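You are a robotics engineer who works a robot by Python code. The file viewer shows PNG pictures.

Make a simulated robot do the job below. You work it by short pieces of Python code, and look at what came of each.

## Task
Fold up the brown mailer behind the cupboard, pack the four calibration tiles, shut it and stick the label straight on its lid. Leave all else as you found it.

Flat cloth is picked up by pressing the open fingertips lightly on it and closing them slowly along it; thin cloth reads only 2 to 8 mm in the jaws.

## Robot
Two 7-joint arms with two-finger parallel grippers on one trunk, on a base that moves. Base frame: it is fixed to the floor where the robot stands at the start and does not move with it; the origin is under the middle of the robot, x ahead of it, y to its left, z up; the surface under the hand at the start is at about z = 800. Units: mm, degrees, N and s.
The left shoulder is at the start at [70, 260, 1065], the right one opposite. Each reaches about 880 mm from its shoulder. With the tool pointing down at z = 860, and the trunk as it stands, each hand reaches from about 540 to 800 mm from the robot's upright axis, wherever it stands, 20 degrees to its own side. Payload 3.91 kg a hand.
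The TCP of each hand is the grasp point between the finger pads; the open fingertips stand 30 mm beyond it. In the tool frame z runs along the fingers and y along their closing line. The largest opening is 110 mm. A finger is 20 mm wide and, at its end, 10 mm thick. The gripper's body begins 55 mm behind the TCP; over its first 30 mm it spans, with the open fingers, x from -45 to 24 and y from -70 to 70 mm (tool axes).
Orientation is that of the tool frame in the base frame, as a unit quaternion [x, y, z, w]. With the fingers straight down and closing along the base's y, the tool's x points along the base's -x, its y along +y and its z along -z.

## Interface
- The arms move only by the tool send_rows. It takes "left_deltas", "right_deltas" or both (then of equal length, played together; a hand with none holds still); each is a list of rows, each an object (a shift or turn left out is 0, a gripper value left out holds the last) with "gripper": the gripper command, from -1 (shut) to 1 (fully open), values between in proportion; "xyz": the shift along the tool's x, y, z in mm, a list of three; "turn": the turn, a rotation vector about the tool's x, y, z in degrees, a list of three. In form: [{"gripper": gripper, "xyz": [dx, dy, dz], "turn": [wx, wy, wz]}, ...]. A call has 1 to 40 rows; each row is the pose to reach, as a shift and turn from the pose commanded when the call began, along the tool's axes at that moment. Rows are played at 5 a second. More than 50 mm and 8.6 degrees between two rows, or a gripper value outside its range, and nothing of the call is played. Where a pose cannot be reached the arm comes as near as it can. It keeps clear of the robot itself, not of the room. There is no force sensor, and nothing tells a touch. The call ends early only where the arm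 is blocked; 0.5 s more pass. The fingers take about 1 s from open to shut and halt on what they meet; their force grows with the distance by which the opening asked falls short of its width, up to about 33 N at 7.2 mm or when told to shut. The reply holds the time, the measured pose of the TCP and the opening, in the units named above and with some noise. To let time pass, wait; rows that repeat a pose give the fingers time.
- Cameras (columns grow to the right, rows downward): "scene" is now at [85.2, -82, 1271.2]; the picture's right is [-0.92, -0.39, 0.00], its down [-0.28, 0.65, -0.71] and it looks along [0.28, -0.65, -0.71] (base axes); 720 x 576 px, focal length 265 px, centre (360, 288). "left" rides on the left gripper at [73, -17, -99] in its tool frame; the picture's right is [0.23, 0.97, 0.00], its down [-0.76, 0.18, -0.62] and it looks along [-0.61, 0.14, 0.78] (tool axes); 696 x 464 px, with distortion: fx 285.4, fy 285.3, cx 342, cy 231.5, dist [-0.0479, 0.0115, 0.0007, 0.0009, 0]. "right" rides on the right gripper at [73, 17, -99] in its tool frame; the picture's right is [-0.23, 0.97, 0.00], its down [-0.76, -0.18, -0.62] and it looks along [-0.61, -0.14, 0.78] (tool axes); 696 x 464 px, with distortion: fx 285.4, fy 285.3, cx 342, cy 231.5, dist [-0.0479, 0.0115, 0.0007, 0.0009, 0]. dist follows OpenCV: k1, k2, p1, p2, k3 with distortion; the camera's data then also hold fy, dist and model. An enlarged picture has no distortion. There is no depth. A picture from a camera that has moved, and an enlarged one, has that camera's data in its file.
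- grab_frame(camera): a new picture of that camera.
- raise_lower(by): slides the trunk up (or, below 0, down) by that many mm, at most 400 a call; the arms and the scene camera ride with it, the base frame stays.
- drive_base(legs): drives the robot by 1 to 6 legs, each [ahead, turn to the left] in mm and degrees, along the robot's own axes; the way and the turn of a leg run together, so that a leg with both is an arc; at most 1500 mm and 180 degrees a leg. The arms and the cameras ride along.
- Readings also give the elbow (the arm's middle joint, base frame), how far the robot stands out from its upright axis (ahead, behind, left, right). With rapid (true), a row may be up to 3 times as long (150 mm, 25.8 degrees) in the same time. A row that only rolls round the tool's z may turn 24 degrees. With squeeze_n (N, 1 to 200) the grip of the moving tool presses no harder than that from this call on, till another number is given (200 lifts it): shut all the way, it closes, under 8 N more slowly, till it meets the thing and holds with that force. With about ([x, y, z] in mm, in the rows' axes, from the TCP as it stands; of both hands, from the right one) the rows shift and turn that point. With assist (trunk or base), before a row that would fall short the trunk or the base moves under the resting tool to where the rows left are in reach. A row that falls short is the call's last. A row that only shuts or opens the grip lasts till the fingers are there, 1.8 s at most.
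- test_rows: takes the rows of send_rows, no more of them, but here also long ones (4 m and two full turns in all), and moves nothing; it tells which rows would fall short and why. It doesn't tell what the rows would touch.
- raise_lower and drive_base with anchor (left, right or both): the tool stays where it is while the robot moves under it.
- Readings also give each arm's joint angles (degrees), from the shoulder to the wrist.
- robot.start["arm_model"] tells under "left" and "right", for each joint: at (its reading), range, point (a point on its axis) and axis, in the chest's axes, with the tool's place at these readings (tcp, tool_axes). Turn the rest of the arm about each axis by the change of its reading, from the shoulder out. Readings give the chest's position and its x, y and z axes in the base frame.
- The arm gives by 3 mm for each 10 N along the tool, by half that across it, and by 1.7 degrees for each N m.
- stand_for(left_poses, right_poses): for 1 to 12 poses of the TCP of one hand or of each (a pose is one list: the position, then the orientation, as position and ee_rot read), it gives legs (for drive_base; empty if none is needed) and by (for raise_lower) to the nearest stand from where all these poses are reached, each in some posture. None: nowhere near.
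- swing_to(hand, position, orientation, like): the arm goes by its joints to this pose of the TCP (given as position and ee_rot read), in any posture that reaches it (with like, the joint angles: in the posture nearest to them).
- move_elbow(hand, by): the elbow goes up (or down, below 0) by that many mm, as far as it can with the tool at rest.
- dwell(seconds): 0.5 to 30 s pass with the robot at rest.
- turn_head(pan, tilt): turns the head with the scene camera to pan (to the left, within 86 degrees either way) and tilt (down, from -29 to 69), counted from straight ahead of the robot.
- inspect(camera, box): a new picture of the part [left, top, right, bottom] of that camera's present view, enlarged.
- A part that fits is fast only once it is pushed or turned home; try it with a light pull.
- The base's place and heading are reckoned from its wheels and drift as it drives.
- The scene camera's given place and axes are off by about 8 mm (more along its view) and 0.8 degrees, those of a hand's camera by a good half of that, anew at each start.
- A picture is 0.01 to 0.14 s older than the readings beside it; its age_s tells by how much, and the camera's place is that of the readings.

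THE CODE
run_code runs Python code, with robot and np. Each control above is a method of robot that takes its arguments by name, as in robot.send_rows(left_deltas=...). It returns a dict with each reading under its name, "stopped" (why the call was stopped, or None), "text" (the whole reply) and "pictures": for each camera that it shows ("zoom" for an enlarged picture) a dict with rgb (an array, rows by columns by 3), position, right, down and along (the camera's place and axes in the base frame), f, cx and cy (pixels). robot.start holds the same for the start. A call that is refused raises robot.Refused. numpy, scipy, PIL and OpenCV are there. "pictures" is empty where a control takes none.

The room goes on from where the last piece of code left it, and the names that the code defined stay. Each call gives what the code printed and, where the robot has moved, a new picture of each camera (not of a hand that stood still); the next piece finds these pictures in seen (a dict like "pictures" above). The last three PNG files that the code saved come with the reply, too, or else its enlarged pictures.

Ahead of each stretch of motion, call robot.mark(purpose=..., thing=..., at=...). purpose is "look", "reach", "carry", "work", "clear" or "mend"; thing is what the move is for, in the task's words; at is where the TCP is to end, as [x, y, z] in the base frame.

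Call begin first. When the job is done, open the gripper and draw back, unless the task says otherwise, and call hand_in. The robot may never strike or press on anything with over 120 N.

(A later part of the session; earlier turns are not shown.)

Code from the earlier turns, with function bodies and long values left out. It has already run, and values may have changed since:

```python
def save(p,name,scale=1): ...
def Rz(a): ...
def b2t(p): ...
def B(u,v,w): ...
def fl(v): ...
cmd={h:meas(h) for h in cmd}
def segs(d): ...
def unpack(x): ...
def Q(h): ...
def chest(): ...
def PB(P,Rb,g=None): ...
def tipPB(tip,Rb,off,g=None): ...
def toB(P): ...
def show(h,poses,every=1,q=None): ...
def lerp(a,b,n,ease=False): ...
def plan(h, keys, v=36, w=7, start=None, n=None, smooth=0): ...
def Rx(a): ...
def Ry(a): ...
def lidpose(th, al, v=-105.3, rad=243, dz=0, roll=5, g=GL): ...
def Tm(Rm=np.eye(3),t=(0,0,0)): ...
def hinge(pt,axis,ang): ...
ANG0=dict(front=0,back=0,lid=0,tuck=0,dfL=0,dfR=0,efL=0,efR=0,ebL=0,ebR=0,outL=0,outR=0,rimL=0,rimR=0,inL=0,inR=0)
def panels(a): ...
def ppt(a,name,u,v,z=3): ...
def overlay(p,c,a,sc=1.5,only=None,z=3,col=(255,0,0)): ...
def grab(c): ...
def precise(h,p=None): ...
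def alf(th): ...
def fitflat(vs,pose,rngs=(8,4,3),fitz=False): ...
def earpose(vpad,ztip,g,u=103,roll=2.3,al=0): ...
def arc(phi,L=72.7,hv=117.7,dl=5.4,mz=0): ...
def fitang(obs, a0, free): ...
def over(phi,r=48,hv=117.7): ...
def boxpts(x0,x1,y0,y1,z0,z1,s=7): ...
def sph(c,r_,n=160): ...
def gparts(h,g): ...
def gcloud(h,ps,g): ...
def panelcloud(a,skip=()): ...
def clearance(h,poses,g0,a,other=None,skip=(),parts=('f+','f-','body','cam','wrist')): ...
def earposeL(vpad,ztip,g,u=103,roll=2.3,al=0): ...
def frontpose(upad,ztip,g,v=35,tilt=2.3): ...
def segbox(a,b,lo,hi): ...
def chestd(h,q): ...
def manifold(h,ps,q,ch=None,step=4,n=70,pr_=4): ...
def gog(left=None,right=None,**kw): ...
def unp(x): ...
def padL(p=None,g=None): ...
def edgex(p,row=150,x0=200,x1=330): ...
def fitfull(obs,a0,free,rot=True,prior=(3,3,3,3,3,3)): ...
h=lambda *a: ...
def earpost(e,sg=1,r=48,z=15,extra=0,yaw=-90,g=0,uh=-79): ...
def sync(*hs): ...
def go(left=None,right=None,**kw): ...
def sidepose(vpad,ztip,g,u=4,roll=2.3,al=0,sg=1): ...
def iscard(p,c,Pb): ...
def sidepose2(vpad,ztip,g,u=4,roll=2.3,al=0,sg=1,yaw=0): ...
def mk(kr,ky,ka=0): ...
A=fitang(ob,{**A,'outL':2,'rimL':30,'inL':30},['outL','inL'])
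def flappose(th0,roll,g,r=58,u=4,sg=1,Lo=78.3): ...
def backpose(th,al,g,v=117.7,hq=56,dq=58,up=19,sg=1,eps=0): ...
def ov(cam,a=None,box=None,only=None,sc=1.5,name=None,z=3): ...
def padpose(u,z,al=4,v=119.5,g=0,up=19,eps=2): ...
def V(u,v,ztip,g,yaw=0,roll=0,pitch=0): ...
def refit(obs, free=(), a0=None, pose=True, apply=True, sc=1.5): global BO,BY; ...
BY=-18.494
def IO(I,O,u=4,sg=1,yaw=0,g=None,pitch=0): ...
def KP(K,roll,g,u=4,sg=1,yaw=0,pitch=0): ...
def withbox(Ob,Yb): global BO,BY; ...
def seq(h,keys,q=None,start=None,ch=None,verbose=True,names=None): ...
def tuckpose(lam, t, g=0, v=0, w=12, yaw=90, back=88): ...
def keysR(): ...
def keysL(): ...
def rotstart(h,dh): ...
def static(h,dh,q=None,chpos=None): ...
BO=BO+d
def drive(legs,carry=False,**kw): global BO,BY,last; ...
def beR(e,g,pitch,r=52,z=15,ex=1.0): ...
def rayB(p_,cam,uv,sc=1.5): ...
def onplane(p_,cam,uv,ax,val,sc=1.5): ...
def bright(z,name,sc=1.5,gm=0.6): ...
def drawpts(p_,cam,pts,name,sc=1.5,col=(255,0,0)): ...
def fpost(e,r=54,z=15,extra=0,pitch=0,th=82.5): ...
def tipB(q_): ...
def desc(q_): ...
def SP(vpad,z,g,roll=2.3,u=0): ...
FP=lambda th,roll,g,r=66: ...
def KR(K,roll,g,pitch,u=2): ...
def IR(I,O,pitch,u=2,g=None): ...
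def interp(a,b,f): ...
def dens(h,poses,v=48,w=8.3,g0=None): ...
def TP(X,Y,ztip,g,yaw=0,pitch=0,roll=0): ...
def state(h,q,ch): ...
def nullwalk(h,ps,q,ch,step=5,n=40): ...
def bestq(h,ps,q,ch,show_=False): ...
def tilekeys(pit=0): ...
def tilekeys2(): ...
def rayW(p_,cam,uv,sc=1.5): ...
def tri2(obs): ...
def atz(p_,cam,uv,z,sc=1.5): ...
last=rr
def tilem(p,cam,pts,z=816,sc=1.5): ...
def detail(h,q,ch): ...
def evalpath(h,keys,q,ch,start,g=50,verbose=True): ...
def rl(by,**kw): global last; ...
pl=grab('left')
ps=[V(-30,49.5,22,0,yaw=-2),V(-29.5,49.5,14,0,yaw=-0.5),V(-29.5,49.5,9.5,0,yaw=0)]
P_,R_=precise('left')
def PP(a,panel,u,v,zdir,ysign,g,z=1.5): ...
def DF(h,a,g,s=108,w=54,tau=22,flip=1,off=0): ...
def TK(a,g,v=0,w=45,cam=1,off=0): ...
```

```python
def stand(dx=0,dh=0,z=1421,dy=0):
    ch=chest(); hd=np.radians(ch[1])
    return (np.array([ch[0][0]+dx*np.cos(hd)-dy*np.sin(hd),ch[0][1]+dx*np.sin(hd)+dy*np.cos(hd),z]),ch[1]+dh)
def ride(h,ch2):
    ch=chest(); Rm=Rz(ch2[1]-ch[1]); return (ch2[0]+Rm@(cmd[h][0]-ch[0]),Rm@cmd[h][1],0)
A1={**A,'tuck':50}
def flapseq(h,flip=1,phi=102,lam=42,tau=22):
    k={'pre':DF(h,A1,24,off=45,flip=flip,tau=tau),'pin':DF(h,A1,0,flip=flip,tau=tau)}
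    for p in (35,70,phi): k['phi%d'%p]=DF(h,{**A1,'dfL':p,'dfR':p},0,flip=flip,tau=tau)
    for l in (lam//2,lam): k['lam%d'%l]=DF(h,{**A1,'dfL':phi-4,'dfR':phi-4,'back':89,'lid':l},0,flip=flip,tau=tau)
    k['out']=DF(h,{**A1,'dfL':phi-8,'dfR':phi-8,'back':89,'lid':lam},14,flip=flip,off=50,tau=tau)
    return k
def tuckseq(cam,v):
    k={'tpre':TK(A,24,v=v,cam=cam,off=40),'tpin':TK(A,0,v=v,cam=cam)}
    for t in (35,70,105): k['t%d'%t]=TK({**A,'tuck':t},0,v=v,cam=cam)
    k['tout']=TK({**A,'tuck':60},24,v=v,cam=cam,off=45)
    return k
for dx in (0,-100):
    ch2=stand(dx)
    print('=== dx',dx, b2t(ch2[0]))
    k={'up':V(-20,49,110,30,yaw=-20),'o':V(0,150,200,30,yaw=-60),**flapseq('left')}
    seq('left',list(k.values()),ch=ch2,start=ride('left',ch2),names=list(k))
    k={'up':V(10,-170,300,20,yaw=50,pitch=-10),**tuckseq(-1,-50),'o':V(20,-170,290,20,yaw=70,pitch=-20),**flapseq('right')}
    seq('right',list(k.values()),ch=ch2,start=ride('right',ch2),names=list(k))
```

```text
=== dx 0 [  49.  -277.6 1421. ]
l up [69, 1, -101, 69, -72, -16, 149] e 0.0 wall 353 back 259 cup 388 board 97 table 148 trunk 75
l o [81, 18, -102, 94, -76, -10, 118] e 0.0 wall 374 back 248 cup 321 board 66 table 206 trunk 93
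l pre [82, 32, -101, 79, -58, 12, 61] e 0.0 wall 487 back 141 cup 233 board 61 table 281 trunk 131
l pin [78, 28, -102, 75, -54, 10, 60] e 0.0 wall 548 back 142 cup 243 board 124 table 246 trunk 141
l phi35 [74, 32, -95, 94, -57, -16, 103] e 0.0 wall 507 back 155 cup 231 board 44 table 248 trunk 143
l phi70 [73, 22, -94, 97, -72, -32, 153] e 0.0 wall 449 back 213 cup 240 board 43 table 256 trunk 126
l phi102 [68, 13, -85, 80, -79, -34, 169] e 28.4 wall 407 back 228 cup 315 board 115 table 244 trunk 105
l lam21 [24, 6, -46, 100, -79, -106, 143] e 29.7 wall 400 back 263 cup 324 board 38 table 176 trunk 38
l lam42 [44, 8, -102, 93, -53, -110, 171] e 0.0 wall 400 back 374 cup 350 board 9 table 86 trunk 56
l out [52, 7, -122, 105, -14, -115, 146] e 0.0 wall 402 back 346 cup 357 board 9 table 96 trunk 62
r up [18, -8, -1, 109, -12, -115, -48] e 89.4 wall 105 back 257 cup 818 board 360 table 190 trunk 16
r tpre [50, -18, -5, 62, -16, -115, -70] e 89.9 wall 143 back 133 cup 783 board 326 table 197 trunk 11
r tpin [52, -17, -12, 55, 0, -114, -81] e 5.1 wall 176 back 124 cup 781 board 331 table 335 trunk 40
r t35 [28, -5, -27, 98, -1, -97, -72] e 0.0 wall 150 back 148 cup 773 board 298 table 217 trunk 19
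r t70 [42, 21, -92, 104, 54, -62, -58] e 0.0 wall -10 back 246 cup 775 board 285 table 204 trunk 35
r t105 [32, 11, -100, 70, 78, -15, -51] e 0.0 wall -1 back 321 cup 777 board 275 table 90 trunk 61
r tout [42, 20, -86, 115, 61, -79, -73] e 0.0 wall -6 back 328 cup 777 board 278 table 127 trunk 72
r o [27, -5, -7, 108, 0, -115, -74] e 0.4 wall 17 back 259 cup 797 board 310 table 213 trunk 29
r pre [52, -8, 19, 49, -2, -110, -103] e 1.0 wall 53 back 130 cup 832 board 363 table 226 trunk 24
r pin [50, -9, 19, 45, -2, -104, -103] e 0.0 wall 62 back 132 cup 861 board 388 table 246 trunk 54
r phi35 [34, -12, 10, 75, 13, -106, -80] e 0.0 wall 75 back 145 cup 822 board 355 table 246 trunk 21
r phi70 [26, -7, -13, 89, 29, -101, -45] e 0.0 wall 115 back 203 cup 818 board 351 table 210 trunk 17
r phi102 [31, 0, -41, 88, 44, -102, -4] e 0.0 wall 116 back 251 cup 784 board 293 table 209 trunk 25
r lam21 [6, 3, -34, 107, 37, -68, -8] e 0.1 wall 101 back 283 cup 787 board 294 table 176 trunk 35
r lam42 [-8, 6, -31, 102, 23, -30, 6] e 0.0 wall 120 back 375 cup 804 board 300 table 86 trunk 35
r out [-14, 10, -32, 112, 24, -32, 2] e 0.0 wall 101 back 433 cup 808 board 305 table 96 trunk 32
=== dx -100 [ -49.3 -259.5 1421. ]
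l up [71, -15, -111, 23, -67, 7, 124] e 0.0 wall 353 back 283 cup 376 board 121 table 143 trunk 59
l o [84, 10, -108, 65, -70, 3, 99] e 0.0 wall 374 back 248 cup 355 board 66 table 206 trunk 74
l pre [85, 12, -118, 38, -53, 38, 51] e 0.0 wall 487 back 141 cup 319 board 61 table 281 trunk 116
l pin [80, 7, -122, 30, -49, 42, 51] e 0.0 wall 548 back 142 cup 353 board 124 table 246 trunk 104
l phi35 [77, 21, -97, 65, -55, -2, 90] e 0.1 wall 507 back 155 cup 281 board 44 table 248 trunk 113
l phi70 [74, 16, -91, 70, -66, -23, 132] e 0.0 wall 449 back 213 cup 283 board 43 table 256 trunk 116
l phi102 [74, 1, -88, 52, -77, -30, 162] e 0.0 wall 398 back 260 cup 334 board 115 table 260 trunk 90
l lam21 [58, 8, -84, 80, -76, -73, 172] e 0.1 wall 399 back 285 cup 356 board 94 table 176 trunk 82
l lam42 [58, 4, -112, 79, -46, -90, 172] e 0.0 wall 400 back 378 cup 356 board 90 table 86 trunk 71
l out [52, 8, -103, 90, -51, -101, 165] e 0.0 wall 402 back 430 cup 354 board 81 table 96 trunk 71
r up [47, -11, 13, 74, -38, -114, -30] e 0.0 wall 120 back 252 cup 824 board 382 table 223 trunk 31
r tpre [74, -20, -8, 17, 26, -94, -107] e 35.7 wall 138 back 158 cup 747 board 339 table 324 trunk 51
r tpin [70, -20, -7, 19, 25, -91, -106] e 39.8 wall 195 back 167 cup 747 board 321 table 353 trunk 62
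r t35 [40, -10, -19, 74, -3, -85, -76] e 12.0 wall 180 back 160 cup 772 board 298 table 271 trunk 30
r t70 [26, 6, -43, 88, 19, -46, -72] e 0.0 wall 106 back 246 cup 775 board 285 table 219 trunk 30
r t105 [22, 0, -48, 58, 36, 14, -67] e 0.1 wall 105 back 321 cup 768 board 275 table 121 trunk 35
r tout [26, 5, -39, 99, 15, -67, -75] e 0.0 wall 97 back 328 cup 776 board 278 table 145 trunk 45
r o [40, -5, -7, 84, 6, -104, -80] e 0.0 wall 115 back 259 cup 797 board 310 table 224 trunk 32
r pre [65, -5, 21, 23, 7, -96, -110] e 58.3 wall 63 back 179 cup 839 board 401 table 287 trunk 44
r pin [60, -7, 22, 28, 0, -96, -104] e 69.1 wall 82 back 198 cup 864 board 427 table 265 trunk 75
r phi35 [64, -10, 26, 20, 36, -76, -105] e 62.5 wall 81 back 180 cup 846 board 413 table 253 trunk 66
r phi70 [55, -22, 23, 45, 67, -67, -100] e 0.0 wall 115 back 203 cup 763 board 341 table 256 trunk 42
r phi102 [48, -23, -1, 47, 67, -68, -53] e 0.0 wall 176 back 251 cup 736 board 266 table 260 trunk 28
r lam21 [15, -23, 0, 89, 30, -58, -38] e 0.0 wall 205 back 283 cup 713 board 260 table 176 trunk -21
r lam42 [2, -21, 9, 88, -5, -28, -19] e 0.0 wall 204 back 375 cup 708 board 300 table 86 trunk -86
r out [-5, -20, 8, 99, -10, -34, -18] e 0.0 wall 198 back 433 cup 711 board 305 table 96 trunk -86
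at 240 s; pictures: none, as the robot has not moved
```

```python
def boxat(du=0,dv=0,dy=0,about=(83,0)):
    # box pose after turning by dy about a box point and shifting (in present box axes)
    p=B(about[0],about[1],0); O=p+Rz(dy)@(BO-p)+Rz(BY)@np.array([du,dv,0.]); return O,BY+dy
def flapseq2(h,du=0,dv=0,dy=0,phi=102,lam=42,tau=22,a0=None):
    a0=a0 or A1
    k={'pre':DF(h,a0,24,off=40,tau=tau),'pin':DF(h,a0,0,tau=tau)}
    for p in (35,70,phi):
        f=p/phi
        with withbox(*boxat(du*f,dv*f,dy*f)): k['phi%d'%p]=DF(h,{**a0,'dfL':p,'dfR':p},0,tau=tau)
    with withbox(*boxat(du,dv,dy)):
        for l in (lam//2,lam): k['lam%d'%l]=DF(h,{**A1,'dfL':phi-4,'dfR':phi-4,'back':89,'lid':l},0,tau=tau)
        k['out']=DF(h,{**A1,'dfL':phi-8,'dfR':phi-8,'back':89,'lid':lam},14,off=50,tau=tau)
    return k
for dx,dh,du,dv,dy in [(-30,0,0,0,-18),(-30,0,10,-20,-25),(-40,4,0,0,-20)]:
    ch2=stand(dx,dh)
    print('=== ',dx,dh,du,dv,dy)
    k={'up':V(-20,49,110,30,yaw=-20),'o':V(10,40,300,30,yaw=-70),**tuckseq(1,0),'o2':V(20,130,290,30,yaw=-90,pitch=-15),**flapseq2('left',du,dv,dy)}
    seq('left',list(k.values()),ch=ch2,start=ride('left',ch2),names=list(k))
    k={'up':V(30,-205,200,20,yaw=50,pitch=-15,roll=10),**flapseq2('right',du,dv,dy)}
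    seq('right',list(k.values()),ch=ch2,start=ride('right',ch2),names=list(k))
```

```text
===  -30 0 0 0 -18
l up [70, -1, -102, 60, -71, -12, 143] e 0.0 wall 353 back 264 cup 386 board 101 table 148 trunk 74
l o [92, 0, -100, 72, -81, 5, 104] e 0.0 wall 353 back 233 cup 386 board 153 table 215 trunk 85
l tpre [94, -22, -147, 24, -61, 57, 70] e 6.1 wall 309 back 135 cup 396 board 230 table 380 trunk 63
l tpin [89, -22, -147, 22, -59, 54, 72] e 6.4 wall 310 back 137 cup 423 board 256 table 347 trunk 62
l t35 [84, -5, -100, 70, -78, -32, 88] e 0.0 wall 301 back 149 cup 397 board 206 table 307 trunk 62
l t70 [81, -20, -130, 75, -84, -57, 127] e 5.4 wall 283 back 247 cup 398 board 171 table 220 trunk 60
l t105 [55, -22, -131, 42, -65, -104, 106] e 13.3 wall 285 back 309 cup 405 board 104 table 121 trunk 22
l tout [40, -7, -50, 89, -83, -111, 51] e 0.0 wall 296 back 329 cup 389 board 48 table 145 trunk 30
l o2 [23, 4, -30, 110, 12, -114, -59] e 64.5 wall 347 back 274 cup 354 board 54 table 195 trunk 6
l pre [38, -11, 16, 76, 10, -115, -92] e 39.1 wall 500 back 141 cup 374 board 51 table 201 trunk 7
l pin [37, -12, 16, 72, 10, -109, -92] e 0.1 wall 539 back 143 cup 391 board 46 table 246 trunk 25
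l phi35 [28, -11, 3, 85, 22, -104, -68] e 0.0 wall 513 back 152 cup 390 board 46 table 223 trunk 17
l phi70 [26, -5, -19, 89, 36, -100, -35] e 0.0 wall 463 back 189 cup 380 board 49 table 211 trunk 18
l phi102 [34, -1, -41, 82, 49, -101, -4] e 0.0 wall 414 back 220 cup 377 board 50 table 214 trunk 30
l lam21 [13, 6, -44, 102, 49, -70, -2] e 0.1 wall 422 back 258 cup 340 board 60 table 171 trunk 40
l lam42 [1, 9, -45, 97, 40, -32, 11] e 0.0 wall 453 back 339 cup 304 board 51 table 86 trunk 50
l out [-4, 13, -48, 108, 44, -34, 3] e 0.0 wall 472 back 390 cup 276 board 26 table 96 trunk 30
r up [35, -13, 29, 81, -45, -104, -40] e 0.0 wall 66 back 240 cup 821 board 366 table 206 trunk 23
r pre [66, -1, 22, 15, -28, -91, -79] e 0.1 wall 41 back 130 cup 828 board 368 table 262 trunk 29
r pin [65, -2, 19, 11, -15, -86, -90] e 0.1 wall 59 back 132 cup 887 board 458 table 246 trunk 89
r phi35 [42, -14, 36, 63, -65, -104, -16] e 0.0 wall 44 back 146 cup 826 board 364 table 248 trunk 33
r phi70 [27, -14, 11, 87, -52, -101, 25] e 0.0 wall 86 back 226 cup 794 board 332 table 221 trunk 10
r phi102 [29, -7, -19, 86, -34, -104, 70] e 0.0 wall 158 back 271 cup 761 board 258 table 215 trunk 14
r lam21 [37, 19, -71, 102, -28, -90, 111] e 0.0 wall 9 back 296 cup 741 board 247 table 176 trunk 34
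r lam42 [60, 8, -126, 95, -16, -97, 153] e 0.0 wall 1 back 385 cup 720 board 234 table 86 trunk 82
r out [58, 9, -126, 105, -18, -106, 150] e 0.0 wall 51 back 441 cup 715 board 231 table 96 trunk 83
===  -30 0 10 -20 -25
l up [70, -1, -102, 60, -71, -12, 143] e 0.0 wall 353 back 264 cup 386 board 101 table 148 trunk 74
l o [92, 0, -100, 72, -81, 5, 104] e 0.0 wall 353 back 233 cup 386 board 153 table 215 trunk 85
l tpre [94, -22, -147, 24, -61, 57, 70] e 6.1 wall 309 back 135 cup 396 board 230 table 380 trunk 63
l tpin [89, -22, -147, 22, -59, 54, 72] e 6.4 wall 310 back 137 cup 423 board 256 table 347 trunk 62
l t35 [84, -5, -100, 70, -78, -32, 88] e 0.0 wall 301 back 149 cup 397 board 206 table 307 trunk 62
l t70 [81, -20, -130, 75, -84, -57, 127] e 5.4 wall 283 back 247 cup 398 board 171 table 220 trunk 60
l t105 [55, -22, -131, 42, -65, -104, 106] e 13.3 wall 285 back 309 cup 405 board 104 table 121 trunk 22
l tout [40, -7, -50, 89, -83, -111, 51] e 0.0 wall 296 back 329 cup 389 board 48 table 145 trunk 30
l o2 [23, 4, -30, 110, 12, -114, -59] e 64.5 wall 347 back 274 cup 354 board 54 table 195 trunk 6
l pre [38, -11, 16, 76, 10, -115, -92] e 39.1 wall 500 back 141 cup 374 board 51 table 201 trunk 7
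l pin [37, -12, 16, 72, 10, -109, -92] e 0.1 wall 539 back 143 cup 391 board 46 table 246 trunk 25
l phi35 [31, -12, 4, 81, 22, -104, -70] e 0.0 wall 509 back 149 cup 391 board 48 table 231 trunk 18
l phi70 [29, -8, -15, 83, 35, -98, -42] e 0.0 wall 454 back 174 cup 387 board 55 table 224 trunk 18
l phi102 [35, -7, -33, 74, 49, -95, -16] e 0.0 wall 399 back 196 cup 386 board 56 table 227 trunk 23
l lam21 [8, -11, -18, 99, 31, -64, -22] e 0.0 wall 410 back 228 cup 382 board 68 table 176 trunk -33
l lam42 [-6, -10, -9, 96, 4, -28, -6] e 0.0 wall 451 back 305 cup 378 board 39 table 86 trunk -54
l out [-12, -7, -10, 106, 2, -32, -7] e 0.0 wall 476 back 354 cup 370 board 27 table 96 trunk -27
r up [35, -13, 29, 81, -45, -104, -40] e 0.0 wall 66 back 240 cup 821 board 366 table 206 trunk 23
r pre [66, -1, 22, 15, -28, -91, -79] e 0.1 wall 41 back 130 cup 828 board 368 table 262 trunk 29
r pin [65, -2, 19, 11, -15, -86, -90] e 0.1 wall 59 back 132 cup 887 board 458 table 246 trunk 89
r phi35 [42, -14, 36, 65, -65, -105, -15] e 0.0 wall 42 back 147 cup 824 board 362 table 248 trunk 31
r phi70 [27, -13, 9, 88, -50, -101, 29] e 0.0 wall 83 back 231 cup 797 board 337 table 218 trunk 12
r phi102 [29, -6, -20, 85, -31, -105, 75] e 0.1 wall 152 back 264 cup 762 board 259 table 214 trunk 17
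r lam21 [36, 16, -68, 100, -28, -95, 115] e 0.0 wall 26 back 288 cup 729 board 235 table 176 trunk 36
r lam42 [54, 9, -116, 91, -22, -101, 153] e 0.0 wall 18 back 374 cup 700 board 219 table 86 trunk 75
r out [52, 10, -114, 100, -23, -109, 149] e 0.0 wall 56 back 428 cup 689 board 216 table 96 trunk 75
===  -40 4 0 0 -20
l up [71, -9, -104, 49, -69, -7, 136] e 0.0 wall 353 back 270 cup 373 board 102 table 143 trunk 68
l o [93, -7, -104, 62, -79, 10, 97] e 0.0 wall 353 back 233 cup 383 board 160 table 215 trunk 72
l tpre [96, -22, -142, 31, -53, 51, 77] e 17.7 wall 333 back 147 cup 398 board 230 table 380 trunk 63
l tpin [92, -22, -142, 30, -52, 47, 77] e 18.4 wall 341 back 149 cup 406 board 237 table 350 trunk 63
l t35 [98, -18, -130, 68, -56, -8, 98] e 9.4 wall 317 back 158 cup 401 board 206 table 307 trunk 62
l t70 [79, -23, -127, 68, -80, -60, 116] e 0.0 wall 287 back 247 cup 404 board 173 table 219 trunk 55
l t105 [59, -23, -141, 47, -34, -99, 79] e 0.1 wall 285 back 322 cup 407 board 134 table 121 trunk 27
l tout [50, -4, -67, 87, -59, -100, 41] e 0.0 wall 320 back 329 cup 375 board 62 table 145 trunk 41
l o2 [30, 0, -34, 103, 16, -114, -63] e 37.4 wall 347 back 268 cup 360 board 61 table 219 trunk 4
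l pre [43, -15, 24, 67, -14, -111, -75] e 14.8 wall 493 back 141 cup 383 board 66 table 229 trunk 9
l pin [41, -15, 22, 62, -14, -104, -74] e 0.1 wall 546 back 143 cup 383 board 52 table 246 trunk 28
l phi35 [32, -16, 10, 78, -3, -101, -51] e 0.0 wall 514 back 152 cup 384 board 44 table 241 trunk 12
l phi70 [28, -11, -12, 83, 11, -96, -21] e 0.0 wall 465 back 186 cup 378 board 47 table 223 trunk 11
l phi102 [34, -7, -33, 76, 26, -96, 7] e 0.0 wall 416 back 216 cup 374 board 62 table 225 trunk 18
l lam21 [15, 5, -42, 98, 30, -69, 10] e 0.1 wall 425 back 252 cup 332 board 68 table 176 trunk 27
l lam42 [5, 9, -47, 93, 34, -33, 15] e 0.0 wall 458 back 333 cup 297 board 49 table 86 trunk 57
l out [0, 14, -49, 104, 37, -36, 8] e 0.0 wall 479 back 383 cup 265 board 19 table 96 trunk 51
r up [35, -12, 34, 83, -44, -105, -43] e 0.1 wall 70 back 240 cup 812 board 355 table 205 trunk 26
r pre [63, 2, 27, 22, -35, -97, -74] e 0.1 wall 43 back 130 cup 819 board 357 table 258 trunk 33
r pin [61, 2, 23, 18, -29, -90, -79] e 0.0 wall 52 back 132 cup 884 board 449 table 246 trunk 93
r phi35 [38, -13, 34, 73, -42, -105, -36] e 0.0 wall 57 back 146 cup 802 board 343 table 248 trunk 27
r phi70 [24, -10, 6, 93, -27, -101, 10] e 0.0 wall 110 back 229 cup 786 board 329 table 206 trunk 14
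r phi102 [28, -1, -24, 90, -11, -105, 57] e 0.0 wall 143 back 272 cup 756 board 253 table 203 trunk 23
r lam21 [37, 22, -75, 104, -8, -93, 100] e 0.0 wall 7 back 296 cup 732 board 238 table 176 trunk 47
r lam42 [59, 11, -127, 96, -3, -100, 144] e 0.0 wall 4 back 385 cup 709 board 226 table 86 trunk 88
r out [59, 11, -129, 105, -4, -108, 143] e 0.0 wall 65 back 441 cup 702 board 222 table 96 trunk 87
at 240 s; pictures: none, as the robot has not moved
```

```python
def LA(al,phi=0,t=0):
    # lid lean al from vertical; back wall takes the first 4 degrees
    b=min(84.7+max(0,al+5.3)*0.5,89); return {**A,'back':b,'lid':al+90-b,'dfL':phi,'dfR':phi,'tuck':t}
def flapseq3(h,du=0,dv=0,dy=0,phi=100,al0=10,al=42,tau=5,w=48,s=110,al00=None):
    f_=lambda a,g,off=0: DF(h,a,g,s=s,w=w,tau=tau,off=off)
    a0=LA(-5.3 if (h=='left') else al0) if al00 is None else LA(al00)
    k={'pre':f_(a0,24,35),'pin':f_(a0,0),'lean':f_(LA(al0),0)}
    for p in (35,70,phi):
        f=p/phi
        with withbox(*boxat(du*f,dv*f,dy*f)): k['phi%d'%p]=f_(LA(al0,p),0)
    with withbox(*boxat(du,dv,dy)):
        for l in (26,al): k['al%d'%l]=f_(LA(l,phi-(l-10)/4),0)
        k['out']=f_(LA(al-4,phi-8),14,40)
    return k
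for dx,dh,du,dv,dy in [(0,0,0,0,-15),(-30,0,0,0,-12),(-50,0,0,0,0)]:
    ch2=stand(dx,dh)
    print('=== ',dx,dh,du,dv,dy)
    k={'up':V(-20,49,110,30,yaw=-20),'o':V(10,140,190,30,yaw=-60),**flapseq3('left',du,dv,dy)}
    seq('left',list(k.values()),ch=ch2,start=ride('left',ch2),names=list(k))
    k={'up':V(20,-195,190,20,yaw=50,pitch=-15,roll=0),**flapseq3('right',du,dv,dy)}
    seq('right',list(k.values()),ch=ch2,start=ride('right',ch2),names=list(k))
```

```text
===  0 0 0 0 -15
l up [69, 1, -101, 69, -72, -16, 149] e 0.0 wall 353 back 259 cup 388 board 97 table 148 trunk 75
l o [81, 16, -103, 90, -74, -9, 115] e 0.0 wall 373 back 237 cup 334 board 71 table 204 trunk 92
l pre [87, 17, -108, 69, -69, 10, 66] e 0.0 wall 472 back 139 cup 322 board 78 table 274 trunk 123
l pin [83, 15, -109, 66, -66, 9, 65] e 0.0 wall 503 back 140 cup 333 board 139 table 260 trunk 120
l lean [82, 22, -108, 93, -63, -17, 81] e 0.0 wall 503 back 175 cup 296 board 75 table 254 trunk 128
l phi35 [79, 22, -104, 96, -66, -24, 112] e 0.0 wall 483 back 212 cup 292 board 42 table 250 trunk 131
l phi70 [76, 20, -100, 95, -71, -29, 144] e 0.0 wall 452 back 232 cup 295 board 47 table 250 trunk 124
l phi100 [74, 16, -97, 91, -75, -30, 170] e 0.0 wall 428 back 253 cup 315 board 92 table 252 trunk 116
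l al26 [67, 19, -100, 104, -70, -56, 171] e 0.0 wall 433 back 273 cup 309 board 74 table 197 trunk 116
l al42 [69, 17, -126, 107, -35, -77, 159] e 0.0 wall 449 back 285 cup 300 board 55 table 129 trunk 112
l out [43, 26, -79, 115, -64, -84, 143] e 0.0 wall 461 back 307 cup 249 board 24 table 153 trunk 108
r up [25, -11, 14, 93, -43, -105, -32] e 0.0 wall 100 back 252 cup 824 board 369 table 201 trunk 18
r pre [36, -17, 23, 81, -53, -112, -64] e 0.0 wall 101 back 206 cup 801 board 336 table 216 trunk 14
r pin [35, -13, 18, 76, -53, -105, -60] e 0.0 wall 105 back 200 cup 812 board 346 table 246 trunk 19
r lean [35, -13, 18, 76, -53, -105, -60] e 0.0 wall 107 back 200 cup 824 board 357 table 246 trunk 22
r phi35 [24, -14, 10, 92, -40, -105, -29] e 0.0 wall 112 back 207 cup 804 board 351 table 209 trunk 11
r phi70 [18, -9, -7, 99, -26, -104, 12] e 0.0 wall 145 back 259 cup 805 board 313 table 191 trunk 12
r phi100 [19, -4, -22, 99, -14, -105, 49] e 0.0 wall 148 back 298 cup 775 board 272 table 190 trunk 22
r al26 [19, 14, -47, 108, -15, -91, 72] e 0.0 wall 41 back 318 cup 771 board 267 table 186 trunk 40
r al42 [55, 22, -113, 107, -2, -86, 118] e 0.1 wall -34 back 372 cup 762 board 259 table 129 trunk 91
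r out [45, 26, -96, 116, -4, -93, 103] e 0.0 wall -41 back 411 cup 759 board 258 table 153 trunk 108
===  -30 0 0 0 -12
l up [70, -1, -102, 60, -71, -12, 143] e 0.0 wall 353 back 264 cup 386 board 101 table 148 trunk 74
l o [82, 14, -105, 82, -72, -5, 110] e 0.0 wall 373 back 237 cup 342 board 71 table 204 trunk 89
l pre [88, 12, -113, 58, -67, 17, 61] e 0.0 wall 472 back 139 cup 337 board 78 table 274 trunk 116
l pin [84, 10, -114, 55, -64, 16, 60] e 0.0 wall 497 back 140 cup 359 board 139 table 260 trunk 112
l lean [84, 20, -111, 86, -60, -13, 77] e 0.0 wall 503 back 175 cup 305 board 75 table 254 trunk 123
l phi35 [80, 21, -105, 90, -64, -21, 109] e 0.0 wall 481 back 212 cup 299 board 42 table 250 trunk 128
l phi70 [77, 18, -100, 89, -69, -26, 142] e 0.0 wall 449 back 236 cup 302 board 48 table 250 trunk 121
l phi100 [74, 14, -96, 84, -74, -28, 168] e 0.0 wall 424 back 260 cup 322 board 98 table 252 trunk 112
l al26 [69, 17, -101, 98, -68, -53, 172] e 0.0 wall 428 back 288 cup 319 board 76 table 197 trunk 113
l al42 [68, 15, -120, 102, -43, -75, 163] e 0.0 wall 442 back 316 cup 314 board 60 table 129 trunk 108
l out [44, 21, -75, 109, -80, -84, 158] e 0.1 wall 451 back 334 cup 279 board 34 table 153 trunk 96
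r up [29, -8, 12, 85, -43, -102, -29] e 0.0 wall 96 back 252 cup 840 board 389 table 205 trunk 26
r pre [41, -13, 21, 72, -56, -108, -59] e 0.0 wall 96 back 206 cup 824 board 362 table 230 trunk 25
r pin [40, -9, 14, 65, -54, -99, -55] e 0.0 wall 100 back 200 cup 836 board 373 table 254 trunk 33
r lean [40, -9, 14, 65, -54, -99, -55] e 0.0 wall 100 back 200 cup 848 board 385 table 254 trunk 37
r phi35 [29, -11, 9, 83, -40, -102, -28] e 0.0 wall 106 back 208 cup 819 board 365 table 223 trunk 19
r phi70 [22, -8, -6, 92, -24, -101, 8] e 0.0 wall 142 back 257 cup 818 board 318 table 204 trunk 18
r phi100 [23, -4, -21, 92, -10, -102, 41] e 0.0 wall 151 back 296 cup 785 board 282 table 202 trunk 22
r al26 [19, 12, -42, 103, -8, -87, 57] e 0.0 wall 61 back 316 cup 779 board 275 table 196 trunk 36
r al42 [49, 25, -108, 103, 24, -78, 85] e 0.1 wall -32 back 370 cup 774 board 270 table 129 trunk 86
r out [44, 27, -94, 113, 18, -85, 78] e 0.0 wall -44 back 410 cup 770 board 269 table 153 trunk 110
===  -50 0 0 0 0
l up [71, -3, -103, 53, -69, -9, 139] e 0.1 wall 353 back 269 cup 383 board 106 table 148 trunk 73
l o [83, 12, -106, 76, -71, -3, 106] e 0.0 wall 373 back 237 cup 349 board 71 table 204 trunk 86
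l pre [88, 8, -117, 49, -66, 23, 57] e 0.0 wall 472 back 139 cup 347 board 78 table 274 trunk 108
l pin [84, 6, -119, 45, -63, 23, 57] e 0.0 wall 490 back 140 cup 368 board 139 table 260 trunk 104
l lean [85, 18, -112, 80, -58, -10, 74] e 0.0 wall 503 back 175 cup 312 board 75 table 254 trunk 118
l phi35 [80, 19, -105, 87, -64, -20, 113] e 0.0 wall 474 back 214 cup 308 board 42 table 250 trunk 124
l phi70 [76, 14, -100, 86, -72, -27, 151] e 0.0 wall 434 back 251 cup 313 board 53 table 250 trunk 115
l phi100 [67, 10, -83, 76, -82, -36, 171] e 8.9 wall 409 back 269 cup 344 board 105 table 245 trunk 100
l al26 [53, 13, -77, 90, -82, -66, 171] e 11.1 wall 411 back 292 cup 337 board 59 table 190 trunk 87
l al42 [48, 11, -87, 91, -75, -88, 172] e 6.1 wall 410 back 361 cup 340 board 43 table 129 trunk 70
l out [27, 8, -50, 101, -81, -102, 143] e 0.0 wall 410 back 403 cup 336 board 53 table 153 trunk 54
r up [32, -6, 10, 80, -43, -99, -27] e 0.0 wall 93 back 252 cup 851 board 398 table 207 trunk 33
r pre [44, -10, 18, 64, -57, -104, -55] e 0.0 wall 93 back 206 cup 840 board 383 table 240 trunk 33
r pin [44, -6, 9, 58, -54, -94, -53] e 0.0 wall 96 back 200 cup 853 board 394 table 254 trunk 45
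r lean [44, -6, 9, 58, -54, -94, -53] e 0.0 wall 96 back 200 cup 864 board 404 table 254 trunk 48
r phi35 [34, -9, 9, 74, -41, -98, -30] e 0.0 wall 101 back 206 cup 834 board 374 table 242 trunk 28
r phi70 [28, -8, -1, 83, -25, -98, -3] e 0.0 wall 130 back 242 cup 827 board 335 table 221 trunk 23
r phi100 [27, -7, -13, 84, -10, -97, 23] e 0.0 wall 160 back 279 cup 806 board 312 table 218 trunk 23
r al26 [15, 2, -20, 97, -10, -80, 26] e 0.0 wall 122 back 305 cup 807 board 307 table 197 trunk 28
r al42 [11, 16, -40, 99, 9, -56, 26] e 0.0 wall 46 back 360 cup 811 board 308 table 129 trunk 59
r out [9, 16, -35, 109, 2, -69, 28] e 0.0 wall 43 back 399 cup 815 board 311 table 153 trunk 83
at 240 s; pictures: none, as the robot has not moved
```

```python
def flapseq4(h,phi=100,al0=10,al=40,tau=5,w=48,s=110,flip=1,du=0,dv=0,dy=0):
    f_=lambda a,g,off=0: DF(h,a,g,s=s,w=w,tau=tau,off=off,flip=flip)
    a0=LA(-5.3 if (h=='left') else al0)
    k={'pre':f_(a0,24,35),'pin':f_(a0,0),'lean':f_(LA(al0),0)}
    for p in (35,70,phi):
        f=p/phi
        with withbox(*boxat(du*f,dv*f,dy*f)): k['phi%d'%p]=f_(LA(al0,p),0)
    with withbox(*boxat(du,dv,dy)):
        for l in (26,al): k['al%d'%l]=f_(LA(l,phi-(l-10)/4),0)
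        k['out']=f_(LA(al-4,phi-8),14,40)
    return k
for dx in (-40,-70):
    ch2=stand(dx,0)
    print('=== ',dx)
    k={'up':V(-20,49,110,30,yaw=-20),'o':V(-20,80,160,30,yaw=-120),'o2':V(-10,140,200,30,yaw=-200),'o3':V(40,170,240,30,yaw=-270,roll=-15),**flapseq4('left',tau=18,s=112,flip=-1)}
    seq('left',list(k.values()),ch=ch2,start=ride('left',ch2),names=list(k))
    k={'up':V(20,-195,190,20,yaw=50,pitch=-15,roll=0),**flapseq4('right')}
    seq('right',list(k.values()),ch=ch2,start=ride('right',ch2),names=list(k))
```

```text
===  -40
l up [71, -2, -102, 57, -70, -10, 141] e 0.1 wall 353 back 266 cup 385 board 103 table 148 trunk 74
l o [85, 2, -121, 76, -59, 2, 58] e 0.0 wall 357 back 263 cup 380 board 106 table 191 trunk 81
l o2 [98, 6, -136, 90, -45, 8, -14] e 0.0 wall 401 back 225 cup 371 board 92 table 241 trunk 99
l o3 [106, 16, -147, 93, -22, 14, -90] e 0.0 wall 459 back 207 cup 313 board 93 table 281 trunk 108
l pre [99, 14, -147, 71, -19, 32, -94] e 0.0 wall 488 back 141 cup 318 board 109 table 286 trunk 122
l pin [94, 12, -147, 68, -18, 31, -94] e 0.0 wall 482 back 142 cup 333 board 123 table 253 trunk 120
l lean [99, 16, -147, 91, -17, -2, -94] e 0.0 wall 480 back 175 cup 315 board 72 table 248 trunk 123
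l phi35 [95, 16, -140, 101, -27, -24, -57] e 0.0 wall 480 back 219 cup 310 board 71 table 240 trunk 126
l phi70 [91, 8, -131, 101, -48, -34, -9] e 0.0 wall 447 back 256 cup 325 board 71 table 238 trunk 111
l phi100 [87, 0, -124, 91, -66, -30, 26] e 0.0 wall 394 back 270 cup 371 board 79 table 238 trunk 95
l al26 [80, -9, -133, 94, -78, -50, 47] e 0.0 wall 374 back 300 cup 388 board 101 table 195 trunk 76
l al40 [72, -15, -142, 87, -84, -59, 56] e 12.7 wall 365 back 359 cup 409 board 99 table 147 trunk 58
l out [79, -16, -142, 101, -84, -54, 62] e 15.2 wall 374 back 353 cup 409 board 94 table 168 trunk 63
r up [31, -7, 11, 82, -43, -100, -28] e 0.0 wall 94 back 252 cup 845 board 396 table 207 trunk 30
r pre [42, -12, 20, 68, -56, -106, -57] e 0.0 wall 95 back 206 cup 832 board 372 table 235 trunk 29
r pin [42, -7, 12, 62, -54, -97, -54] e 0.0 wall 98 back 200 cup 844 board 384 table 254 trunk 39
r lean [42, -7, 12, 62, -54, -97, -54] e 0.0 wall 98 back 200 cup 856 board 395 table 254 trunk 43
r phi35 [33, -10, 10, 77, -41, -99, -31] e 0.0 wall 102 back 206 cup 829 board 374 table 236 trunk 25
r phi70 [27, -9, -1, 85, -26, -99, -3] e 0.0 wall 131 back 242 cup 824 board 335 table 216 trunk 21
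r phi100 [26, -7, -13, 86, -11, -98, 24] e 0.0 wall 160 back 279 cup 806 board 312 table 212 trunk 21
r al26 [14, 2, -21, 99, -11, -81, 27] e 0.0 wall 117 back 305 cup 807 board 307 table 197 trunk 28
r al40 [11, 17, -40, 101, 7, -60, 29] e 0.0 wall 38 back 365 cup 812 board 308 table 138 trunk 67
r out [9, 15, -33, 111, -2, -72, 31] e 0.0 wall 38 back 394 cup 814 board 311 table 162 trunk 81
===  -70
l up [71, -6, -104, 45, -68, -5, 134] e 0.0 wall 353 back 274 cup 381 board 112 table 148 trunk 73
l o [86, -1, -125, 68, -56, 9, 55] e 0.0 wall 357 back 263 cup 380 board 106 table 191 trunk 75
l o2 [100, 2, -142, 84, -40, 15, -15] e 0.0 wall 401 back 225 cup 371 board 92 table 241 trunk 94
l o3 [104, 14, -147, 85, -22, 19, -91] e 0.0 wall 459 back 207 cup 320 board 93 table 281 trunk 102
l pre [96, 12, -147, 61, -20, 38, -96] e 0.0 wall 488 back 141 cup 327 board 109 table 286 trunk 118
l pin [91, 9, -147, 57, -19, 38, -96] e 0.0 wall 482 back 142 cup 346 board 123 table 253 trunk 114
l lean [97, 15, -146, 84, -17, 4, -95] e 0.0 wall 480 back 175 cup 320 board 72 table 248 trunk 120
l phi35 [94, 16, -138, 95, -27, -19, -60] e 0.0 wall 480 back 219 cup 311 board 71 table 240 trunk 124
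l phi70 [90, 9, -130, 95, -47, -31, -15] e 0.0 wall 447 back 256 cup 321 board 71 table 238 trunk 112
l phi100 [86, 1, -122, 84, -65, -29, 18] e 0.0 wall 399 back 270 cup 364 board 79 table 238 trunk 96
l al26 [80, -6, -130, 89, -73, -50, 35] e 0.0 wall 384 back 300 cup 379 board 101 table 195 trunk 82
l al40 [72, -16, -143, 82, -83, -60, 54] e 2.9 wall 369 back 369 cup 394 board 96 table 148 trunk 57
l out [79, -17, -143, 96, -83, -53, 59] e 8.1 wall 372 back 384 cup 405 board 97 table 167 trunk 62
r up [36, -4, 8, 74, -43, -96, -25] e 0.0 wall 91 back 252 cup 853 board 394 table 207 trunk 34
r pre [48, -7, 13, 56, -57, -98, -51] e 0.0 wall 90 back 206 cup 857 board 405 table 253 trunk 41
r pin [48, -3, 4, 50, -52, -88, -51] e 0.0 wall 92 back 200 cup 870 board 410 table 254 trunk 58
r lean [48, -3, 4, 50, -52, -88, -51] e 0.0 wall 94 back 200 cup 872 board 410 table 254 trunk 60
r phi35 [38, -7, 7, 68, -41, -94, -29] e 0.0 wall 98 back 206 cup 845 board 374 table 250 trunk 36
r phi70 [31, -8, -2, 78, -24, -95, -3] e 0.0 wall 129 back 242 cup 830 board 335 table 232 trunk 26
r phi100 [30, -7, -13, 79, -8, -95, 21] e 0.0 wall 162 back 279 cup 806 board 312 table 229 trunk 26
r al26 [18, 0, -19, 93, -8, -79, 23] e 0.0 wall 131 back 305 cup 807 board 307 table 197 trunk 28
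r al40 [12, 11, -32, 96, 4, -58, 23] e 0.0 wall 77 back 365 cup 812 board 308 table 138 trunk 56
r out [10, 10, -27, 106, -4, -71, 24] e 0.0 wall 78 back 394 cup 814 board 311 table 162 trunk 67
at 240 s; pictures: none, as the robot has not moved
```

```python
def flapseq5(h,phi=100,al0=11,al=47,tau=3,w=46,s=112,flip=1,du=0,dv=0,dy=0):
    f_=lambda a,g,off=0: DF(h,a,g,s=s,w=w,tau=tau,off=off,flip=flip)
    a0=LA(-5.3 if (h=='left') else al0)
    k={'pre':f_(a0,24,35),'pin':f_(a0,0),'lean':f_(LA(al0),0)}
    for p in (35,70,phi):
        f=p/phi
        with withbox(*boxat(du*f,dv*f,dy*f)): k['phi%d'%p]=f_(LA(al0,p),0)
    with withbox(*boxat(du,dv,dy)):
        for l in (24,36,al): k['al%d'%l]=f_(LA(l,max(92,phi-max(0,l-20)/2.5)),0)
        k['out']=f_(LA(al,92),14,32)
    return k
def summ(o): return 'e %.1f wall %d board %d trunk %d J6 %d J7 %d J4min %d J5 %d'%(max(x[1] for x in o),min(x[2][0] for x in o),min(x[2][3] for x in o),min(x[3] for x in o),min(x[0][5] for x in o),max(x[0][6] for x in o),min(x[0][3] for x in o),min(x[0][4] for x in o))
for dx in (-80,-110):
  for dh in (0,-6):
    for dv,dy in ((0,0),(0,-7),(30,0),(30,-7)):
        ch2=stand(dx,dh)
        k={'up':V(-20,49,110,30,yaw=-20),'o':V(10,140,190,30,yaw=-60),**flapseq5('left',dv=dv,dy=dy)}
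        ol=seq('left',list(k.values()),ch=ch2,start=ride('left',ch2),verbose=False)
        k={'up':V(20,-195,190,20,yaw=50,pitch=-15,roll=0),**flapseq5('right',dv=dv,dy=dy)}
        or_=seq('right',list(k.values()),ch=ch2,start=ride('right',ch2),verbose=False)
        print(dx,dh,dv,dy,'| L',summ(ol[2:]),'| R',summ(or_))
```

```text
-80 0 0 0 | L e 2.0 wall 408 board 46 trunk 73 J6 -92 J7 171 J4min 22 J5 -82 | R e 0.1 wall 72 board 307 trunk 26 J6 -95 J7 22 J4min 48 J5 -57
-80 0 0 -7 | L e 0.1 wall 418 board 47 trunk 83 J6 -82 J7 166 J4min 22 J5 -76 | R e 0.1 wall 11 board 286 trunk 26 J6 -96 J7 38 J4min 48 J5 -57
-80 0 30 0 | L e 3.3 wall 438 board 39 trunk 83 J6 -92 J7 170 J4min 22 J5 -82 | R e 0.1 wall 56 board 277 trunk 23 J6 -95 J7 27 J4min 48 J5 -57
-80 0 30 -7 | L e 0.1 wall 448 board 38 trunk 83 J6 -82 J7 166 J4min 22 J5 -77 | R e 0.0 wall 13 board 256 trunk 23 J6 -96 J7 43 J4min 48 J5 -57
-80 -6 0 0 | L e 11.7 wall 410 board 46 trunk 80 J6 -98 J7 169 J4min 41 J5 -83 | R e 0.1 wall 67 board 307 trunk 19 J6 -91 J7 18 J4min 34 J5 -53
-80 -6 0 -7 | L e 0.1 wall 418 board 47 trunk 110 J6 -87 J7 171 J4min 41 J5 -77 | R e 0.1 wall 42 board 286 trunk 19 J6 -93 J7 32 J4min 34 J5 -53
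-80 -6 30 0 | L e 11.2 wall 440 board 39 trunk 95 J6 -97 J7 170 J4min 41 J5 -80 | R e 0.1 wall 67 board 277 trunk 16 J6 -90 J7 22 J4min 34 J5 -53
-80 -6 30 -7 | L e 0.1 wall 448 board 38 trunk 111 J6 -86 J7 171 J4min 41 J5 -76 | R e 0.1 wall 43 board 256 trunk 15 J6 -92 J7 36 J4min 34 J5 -53
-110 0 0 0 | L e 10.7 wall 408 board 46 trunk 79 J6 -84 J7 171 J4min 25 J5 -72 | R e 0.1 wall 88 board 307 trunk 28 J6 -91 J7 17 J4min 33 J5 -52
-110 0 0 -7 | L e 10.7 wall 418 board 47 trunk 82 J6 -74 J7 166 J4min 25 J5 -68 | R e 0.1 wall 52 board 286 trunk 29 J6 -92 J7 30 J4min 33 J5 -52
-110 0 30 0 | L e 10.7 wall 438 board 39 trunk 82 J6 -84 J7 171 J4min 25 J5 -73 | R e 0.1 wall 88 board 277 trunk 25 J6 -90 J7 20 J4min 33 J5 -52
-110 0 30 -7 | L e 10.7 wall 448 board 38 trunk 82 J6 -75 J7 166 J4min 25 J5 -67 | R e 0.1 wall 52 board 256 trunk 25 J6 -92 J7 34 J4min 33 J5 -52
-110 -6 0 0 | L e 0.1 wall 408 board 46 trunk 88 J6 -91 J7 171 J4min 21 J5 -83 | R e 0.1 wall 71 board 307 trunk 25 J6 -85 J7 25 J4min 10 J5 -42
-110 -6 0 -7 | L e 0.1 wall 418 board 47 trunk 93 J6 -81 J7 165 J4min 21 J5 -76 | R e 0.1 wall 46 board 286 trunk 24 J6 -88 J7 38 J4min 10 J5 -42
-110 -6 30 0 | L e 0.7 wall 438 board 39 trunk 93 J6 -91 J7 171 J4min 21 J5 -83 | R e 0.1 wall 71 board 277 trunk 21 J6 -85 J7 28 J4min 10 J5 -42
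-110 -6 30 -7 | L e 0.1 wall 448 board 38 trunk 93 J6 -81 J7 164 J4min 21 J5 -76 | R e 0.1 wall 51 board 256 trunk 20 J6 -88 J7 41 J4min 10 J5 -42
at 240 s; pictures: none, as the robot has not moved
```

```python
def TD(a,g,gam=55,w=45,v=-86,off=0,flip=1):
    t=np.radians(gam); zd=np.array([-np.cos(t),np.sin(t),0])
    ps=PP(a,'tuck',302+w-zd[0]*off,v-zd[1]*off,zd,1,g)
    wd=Rz(BY)@panels(a)[0]['tuck'][:3,0]
    if (ps[1][:,0]@wd)*flip>0: ps=(ps[0],ps[1]@np.diag([-1,-1,1.]),g)   # camera on the crease side
    return ps
ch2=stand(-90,-3)
k={'up':V(20,-195,190,20,yaw=50,pitch=-15,roll=0),**flapseq5('right',dy=-5)}
or_=seq('right',list(k.values()),ch=ch2,start=ride('right',ch2),names=list(k))
kl={'up':V(-20,49,110,30,yaw=-20),'o':V(10,140,190,30,yaw=-60),**flapseq5('left',dy=-5)}
ol=seq('left',list(kl.values()),ch=ch2,start=ride('left',ch2),names=list(kl))
with withbox(*boxat(0,0,-5)):
  for gam in (0,35,55):
    for flip in (1,-1):
        print('gam',gam,'flip',flip)
        vv=-86 if gam else -60
        f_=lambda t,g,off=0,al=42: TD(LA(al,90,t),g,gam=max(gam,0.1),v=vv,off=off,flip=flip)
        k2={'pre':f_(0,20,40),'pin':f_(0,0),'t35':f_(35,0),'t70':f_(70,0),'t100':f_(100,0)}
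        seq('right',list(k2.values()),q=or_[-1][0],ch=ch2,start=k['out'],names=list(k2))
```

```text
r up [41, -4, 1, 63, -41, -90, -23] e 0.1 wall 88 back 252 cup 861 board 405 table 207 trunk 34
r pre [54, -5, -1, 44, -54, -86, -47] e 0.0 wall 88 back 211 cup 871 board 406 table 262 trunk 50
r pin [55, -4, -8, 37, -46, -77, -51] e 0.0 wall 100 back 204 cup 873 board 403 table 255 trunk 68
r lean [55, -4, -8, 37, -46, -77, -51] e 0.0 wall 103 back 204 cup 873 board 403 table 255 trunk 69
r phi35 [43, -7, -2, 59, -38, -89, -25] e 0.0 wall 106 back 210 cup 859 board 365 table 251 trunk 43
r phi70 [36, -9, -9, 70, -20, -93, 0] e 0.0 wall 136 back 248 cup 825 board 327 table 251 trunk 28
r phi100 [35, -9, -18, 71, -3, -93, 23] e 0.0 wall 159 back 288 cup 799 board 305 table 249 trunk 24
r al24 [25, -3, -25, 85, -2, -82, 26] e 0.0 wall 141 back 312 cup 797 board 295 table 212 trunk 24
r al36 [19, 7, -37, 91, 4, -68, 29] e 0.1 wall 95 back 356 cup 797 board 294 table 163 trunk 41
r al47 [17, 13, -49, 90, 19, -52, 27] e 0.0 wall 65 back 391 cup 798 board 294 table 114 trunk 62
r out [16, 15, -51, 98, 24, -57, 25] e 0.0 wall 53 back 417 cup 796 board 293 table 125 trunk 72
l up [72, -4, -104, 42, -68, -3, 133] e 0.1 wall 347 back 276 cup 387 board 118 table 148 trunk 75
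l o [84, 13, -109, 68, -69, 1, 101] e 0.0 wall 373 back 237 cup 362 board 71 table 203 trunk 87
l pre [86, 0, -132, 29, -64, 40, 53] e 0.0 wall 466 back 139 cup 364 board 80 table 275 trunk 96
l pin [82, -2, -136, 25, -59, 43, 55] e 0.1 wall 463 back 140 cup 386 board 142 table 262 trunk 90
l lean [82, 19, -107, 72, -63, -10, 68] e 0.0 wall 485 back 165 cup 328 board 74 table 255 trunk 109
l phi35 [78, 20, -99, 77, -67, -19, 103] e 0.1 wall 472 back 216 cup 319 board 46 table 251 trunk 125
l phi70 [74, 17, -93, 77, -72, -25, 138] e 0.0 wall 439 back 245 cup 322 board 54 table 251 trunk 119
l phi100 [72, 13, -88, 71, -76, -29, 164] e 0.0 wall 416 back 275 cup 342 board 109 table 253 trunk 109
l al24 [66, 16, -90, 85, -74, -48, 171] e 0.1 wall 417 back 305 cup 340 board 89 table 212 trunk 109
l al36 [63, 17, -98, 92, -65, -65, 170] e 0.1 wall 422 back 348 cup 333 board 80 table 163 trunk 106
l al47 [63, 14, -112, 92, -49, -77, 167] e 0.0 wall 427 back 375 cup 335 board 76 table 114 trunk 101
l out [55, 17, -97, 98, -61, -85, 166] e 0.0 wall 429 back 383 cup 321 board 72 table 125 trunk 98
gam 0 flip 1
r pre [24, 10, -42, 113, -23, -89, -31] e 0.0 wall 9 back 411 cup 762 board 283 table 144 trunk 61
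r pin [29, 12, -49, 105, -21, -82, -26] e 0.0 wall 49 back 385 cup 763 board 284 table 234 trunk 65
r t35 [71, 6, -142, 97, 45, -81, 2] e 21.1 wall -22 back 400 cup 746 board 269 table 167 trunk 95
r t70 [19, -13, -65, 19, 79, 33, -32] e 51.5 wall 61 back 395 cup 715 board 235 table 30 trunk -2
r t100 [15, -12, -15, 31, -2, 89, -102] e 73.4 wall 186 back 415 cup 716 board 237 table -21 trunk -5
gam 0 flip -1
r pre [43, 12, -85, 109, 84, -93, 84] e 0.1 wall 47 back 411 cup 718 board 237 table 148 trunk 34
r pin [21, -3, -48, 101, 65, -76, 63] e 0.0 wall 103 back 386 cup 718 board 227 table 221 trunk 26
r t35 [1, 2, -43, 97, 33, -20, 88] e 0.0 wall 153 back 401 cup 715 board 225 table 147 trunk -2
r t70 [7, -7, -37, 53, 38, 46, 106] e 0.1 wall 151 back 442 cup 715 board 214 table 31 trunk -24
r t100 [22, -15, -10, 15, 12, 99, 91] e 67.4 wall 189 back 415 cup 716 board 213 table -20 trunk -16
gam 35 flip 1
r pre [42, 40, -58, 106, -40, -21, 5] e 0.1 wall -112 back 403 cup 800 board 299 table 139 trunk 83
r pin [42, 34, -59, 99, -37, -21, 1] e 0.1 wall -99 back 380 cup 873 board 374 table 226 trunk 131
r t35 [22, 33, -61, 95, 6, -3, -45] e 0.0 wall -86 back 394 cup 872 board 370 table 143 trunk 122
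r t70 [19, 18, -60, 58, 25, 46, -63] e 0.1 wall -46 back 419 cup 872 board 369 table 46 trunk 80
r t100 [31, -2, -47, 8, -2, 99, -101] e 53.4 wall 75 back 399 cup 857 board 355 table -11 trunk 33
gam 35 flip -1
r pre [23, 10, -2, 101, -84, -39, 167] e 13.9 wall 33 back 397 cup 734 board 300 table 152 trunk -35
r pin [22, 7, -3, 93, -76, -42, 157] e 0.0 wall 45 back 374 cup 833 board 342 table 223 trunk 60
r t35 [4, 3, 1, 92, -47, -12, 103] e 0.0 wall 64 back 388 cup 828 board 341 table 141 trunk 52
r t70 [13, 6, -11, 52, -46, 42, 64] e 0.1 wall 82 back 424 cup 828 board 329 table 46 trunk 50
r t100 [24, 8, -49, 34, -14, 84, 69] e 77.9 wall 81 back 396 cup 809 board 308 table -4 trunk 43
gam 55 flip 1
r pre [45, 40, -62, 88, -36, 13, -4] e 0.1 wall -116 back 382 cup 803 board 302 table 135 trunk 84
r pin [45, 35, -64, 84, -35, 12, -5] e 0.1 wall -104 back 364 cup 904 board 402 table 188 trunk 134
r t35 [32, 35, -65, 81, -9, 23, -40] e 0.0 wall -91 back 376 cup 903 board 400 table 137 trunk 126
r t70 [30, 22, -67, 52, 8, 57, -66] e 0.0 wall -66 back 373 cup 903 board 400 table 66 trunk 91
r t100 [35, 10, -64, 24, 0, 89, -98] e 44.3 wall 28 back 360 cup 879 board 395 table 28 trunk 52
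gam 55 flip -1
r pre [56, -23, 106, 61, -72, -113, 66] e 63.7 wall 39 back 328 cup 748 board 302 table 151 trunk -10
r pin [55, -23, 107, 55, -84, -113, 77] e 46.4 wall 58 back 327 cup 792 board 362 table 179 trunk 34
r t35 [57, -23, 133, 62, -68, -113, 14] e 33.9 wall 69 back 340 cup 782 board 355 table 118 trunk 33
r t70 [50, -20, 118, 52, -1, -115, -71] e 21.0 wall 78 back 398 cup 782 board 355 table 66 trunk 26
r t100 [42, -2, 117, 9, 10, -101, -106] e 21.6 wall 70 back 372 cup 826 board 377 table 25 trunk 30
at 240 s; pictures: none, as the robot has not moved
```

```python
robot.mark(purpose='clear',thing='dot calibration tile',at=fl(V(-24,50,118,30,yaw=-15)[0]))
rr=gog(left=[V(-29.5,49.5,9.5,77)],quiet=True)
rr=gog(left=[V(-29.5,49,26,77,yaw=-1),V(-28,48,50,70,yaw=-6),V(-24,48,72,40,yaw=-14)],squeeze_n=200,quiet=True)
rr=rl(47)
z_=ov('scene',box=[250,200,420,360])
```

```text
left: P[ 461.7 -437.1  949.3] box[-24.9  49.1 149.3] err[-0.9  1.1  0.3] rot[-0.1 -0.2 -0.2] open 40.2 q[70, 2, -100, 72, -73, -16, 157] elbowT[ 508. -116. 1286.]
right: P[ 457.2 -694.1  956.7] box[  14.7 -204.8  156.7] err[-0.3  2.   0.3] rot[-0.  -0.1  0.1] open 0.1 q[24, -4, 4, 82, -23, -96, 8] elbowT[ 252. -555. 1089.]
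t 243.1 chest [-6.0, -281.1, 1422.5] base [-5.9, -277.1, -21.7] stopped None
at 243 s; pictures: scene, right, left, ov_scene.png
```

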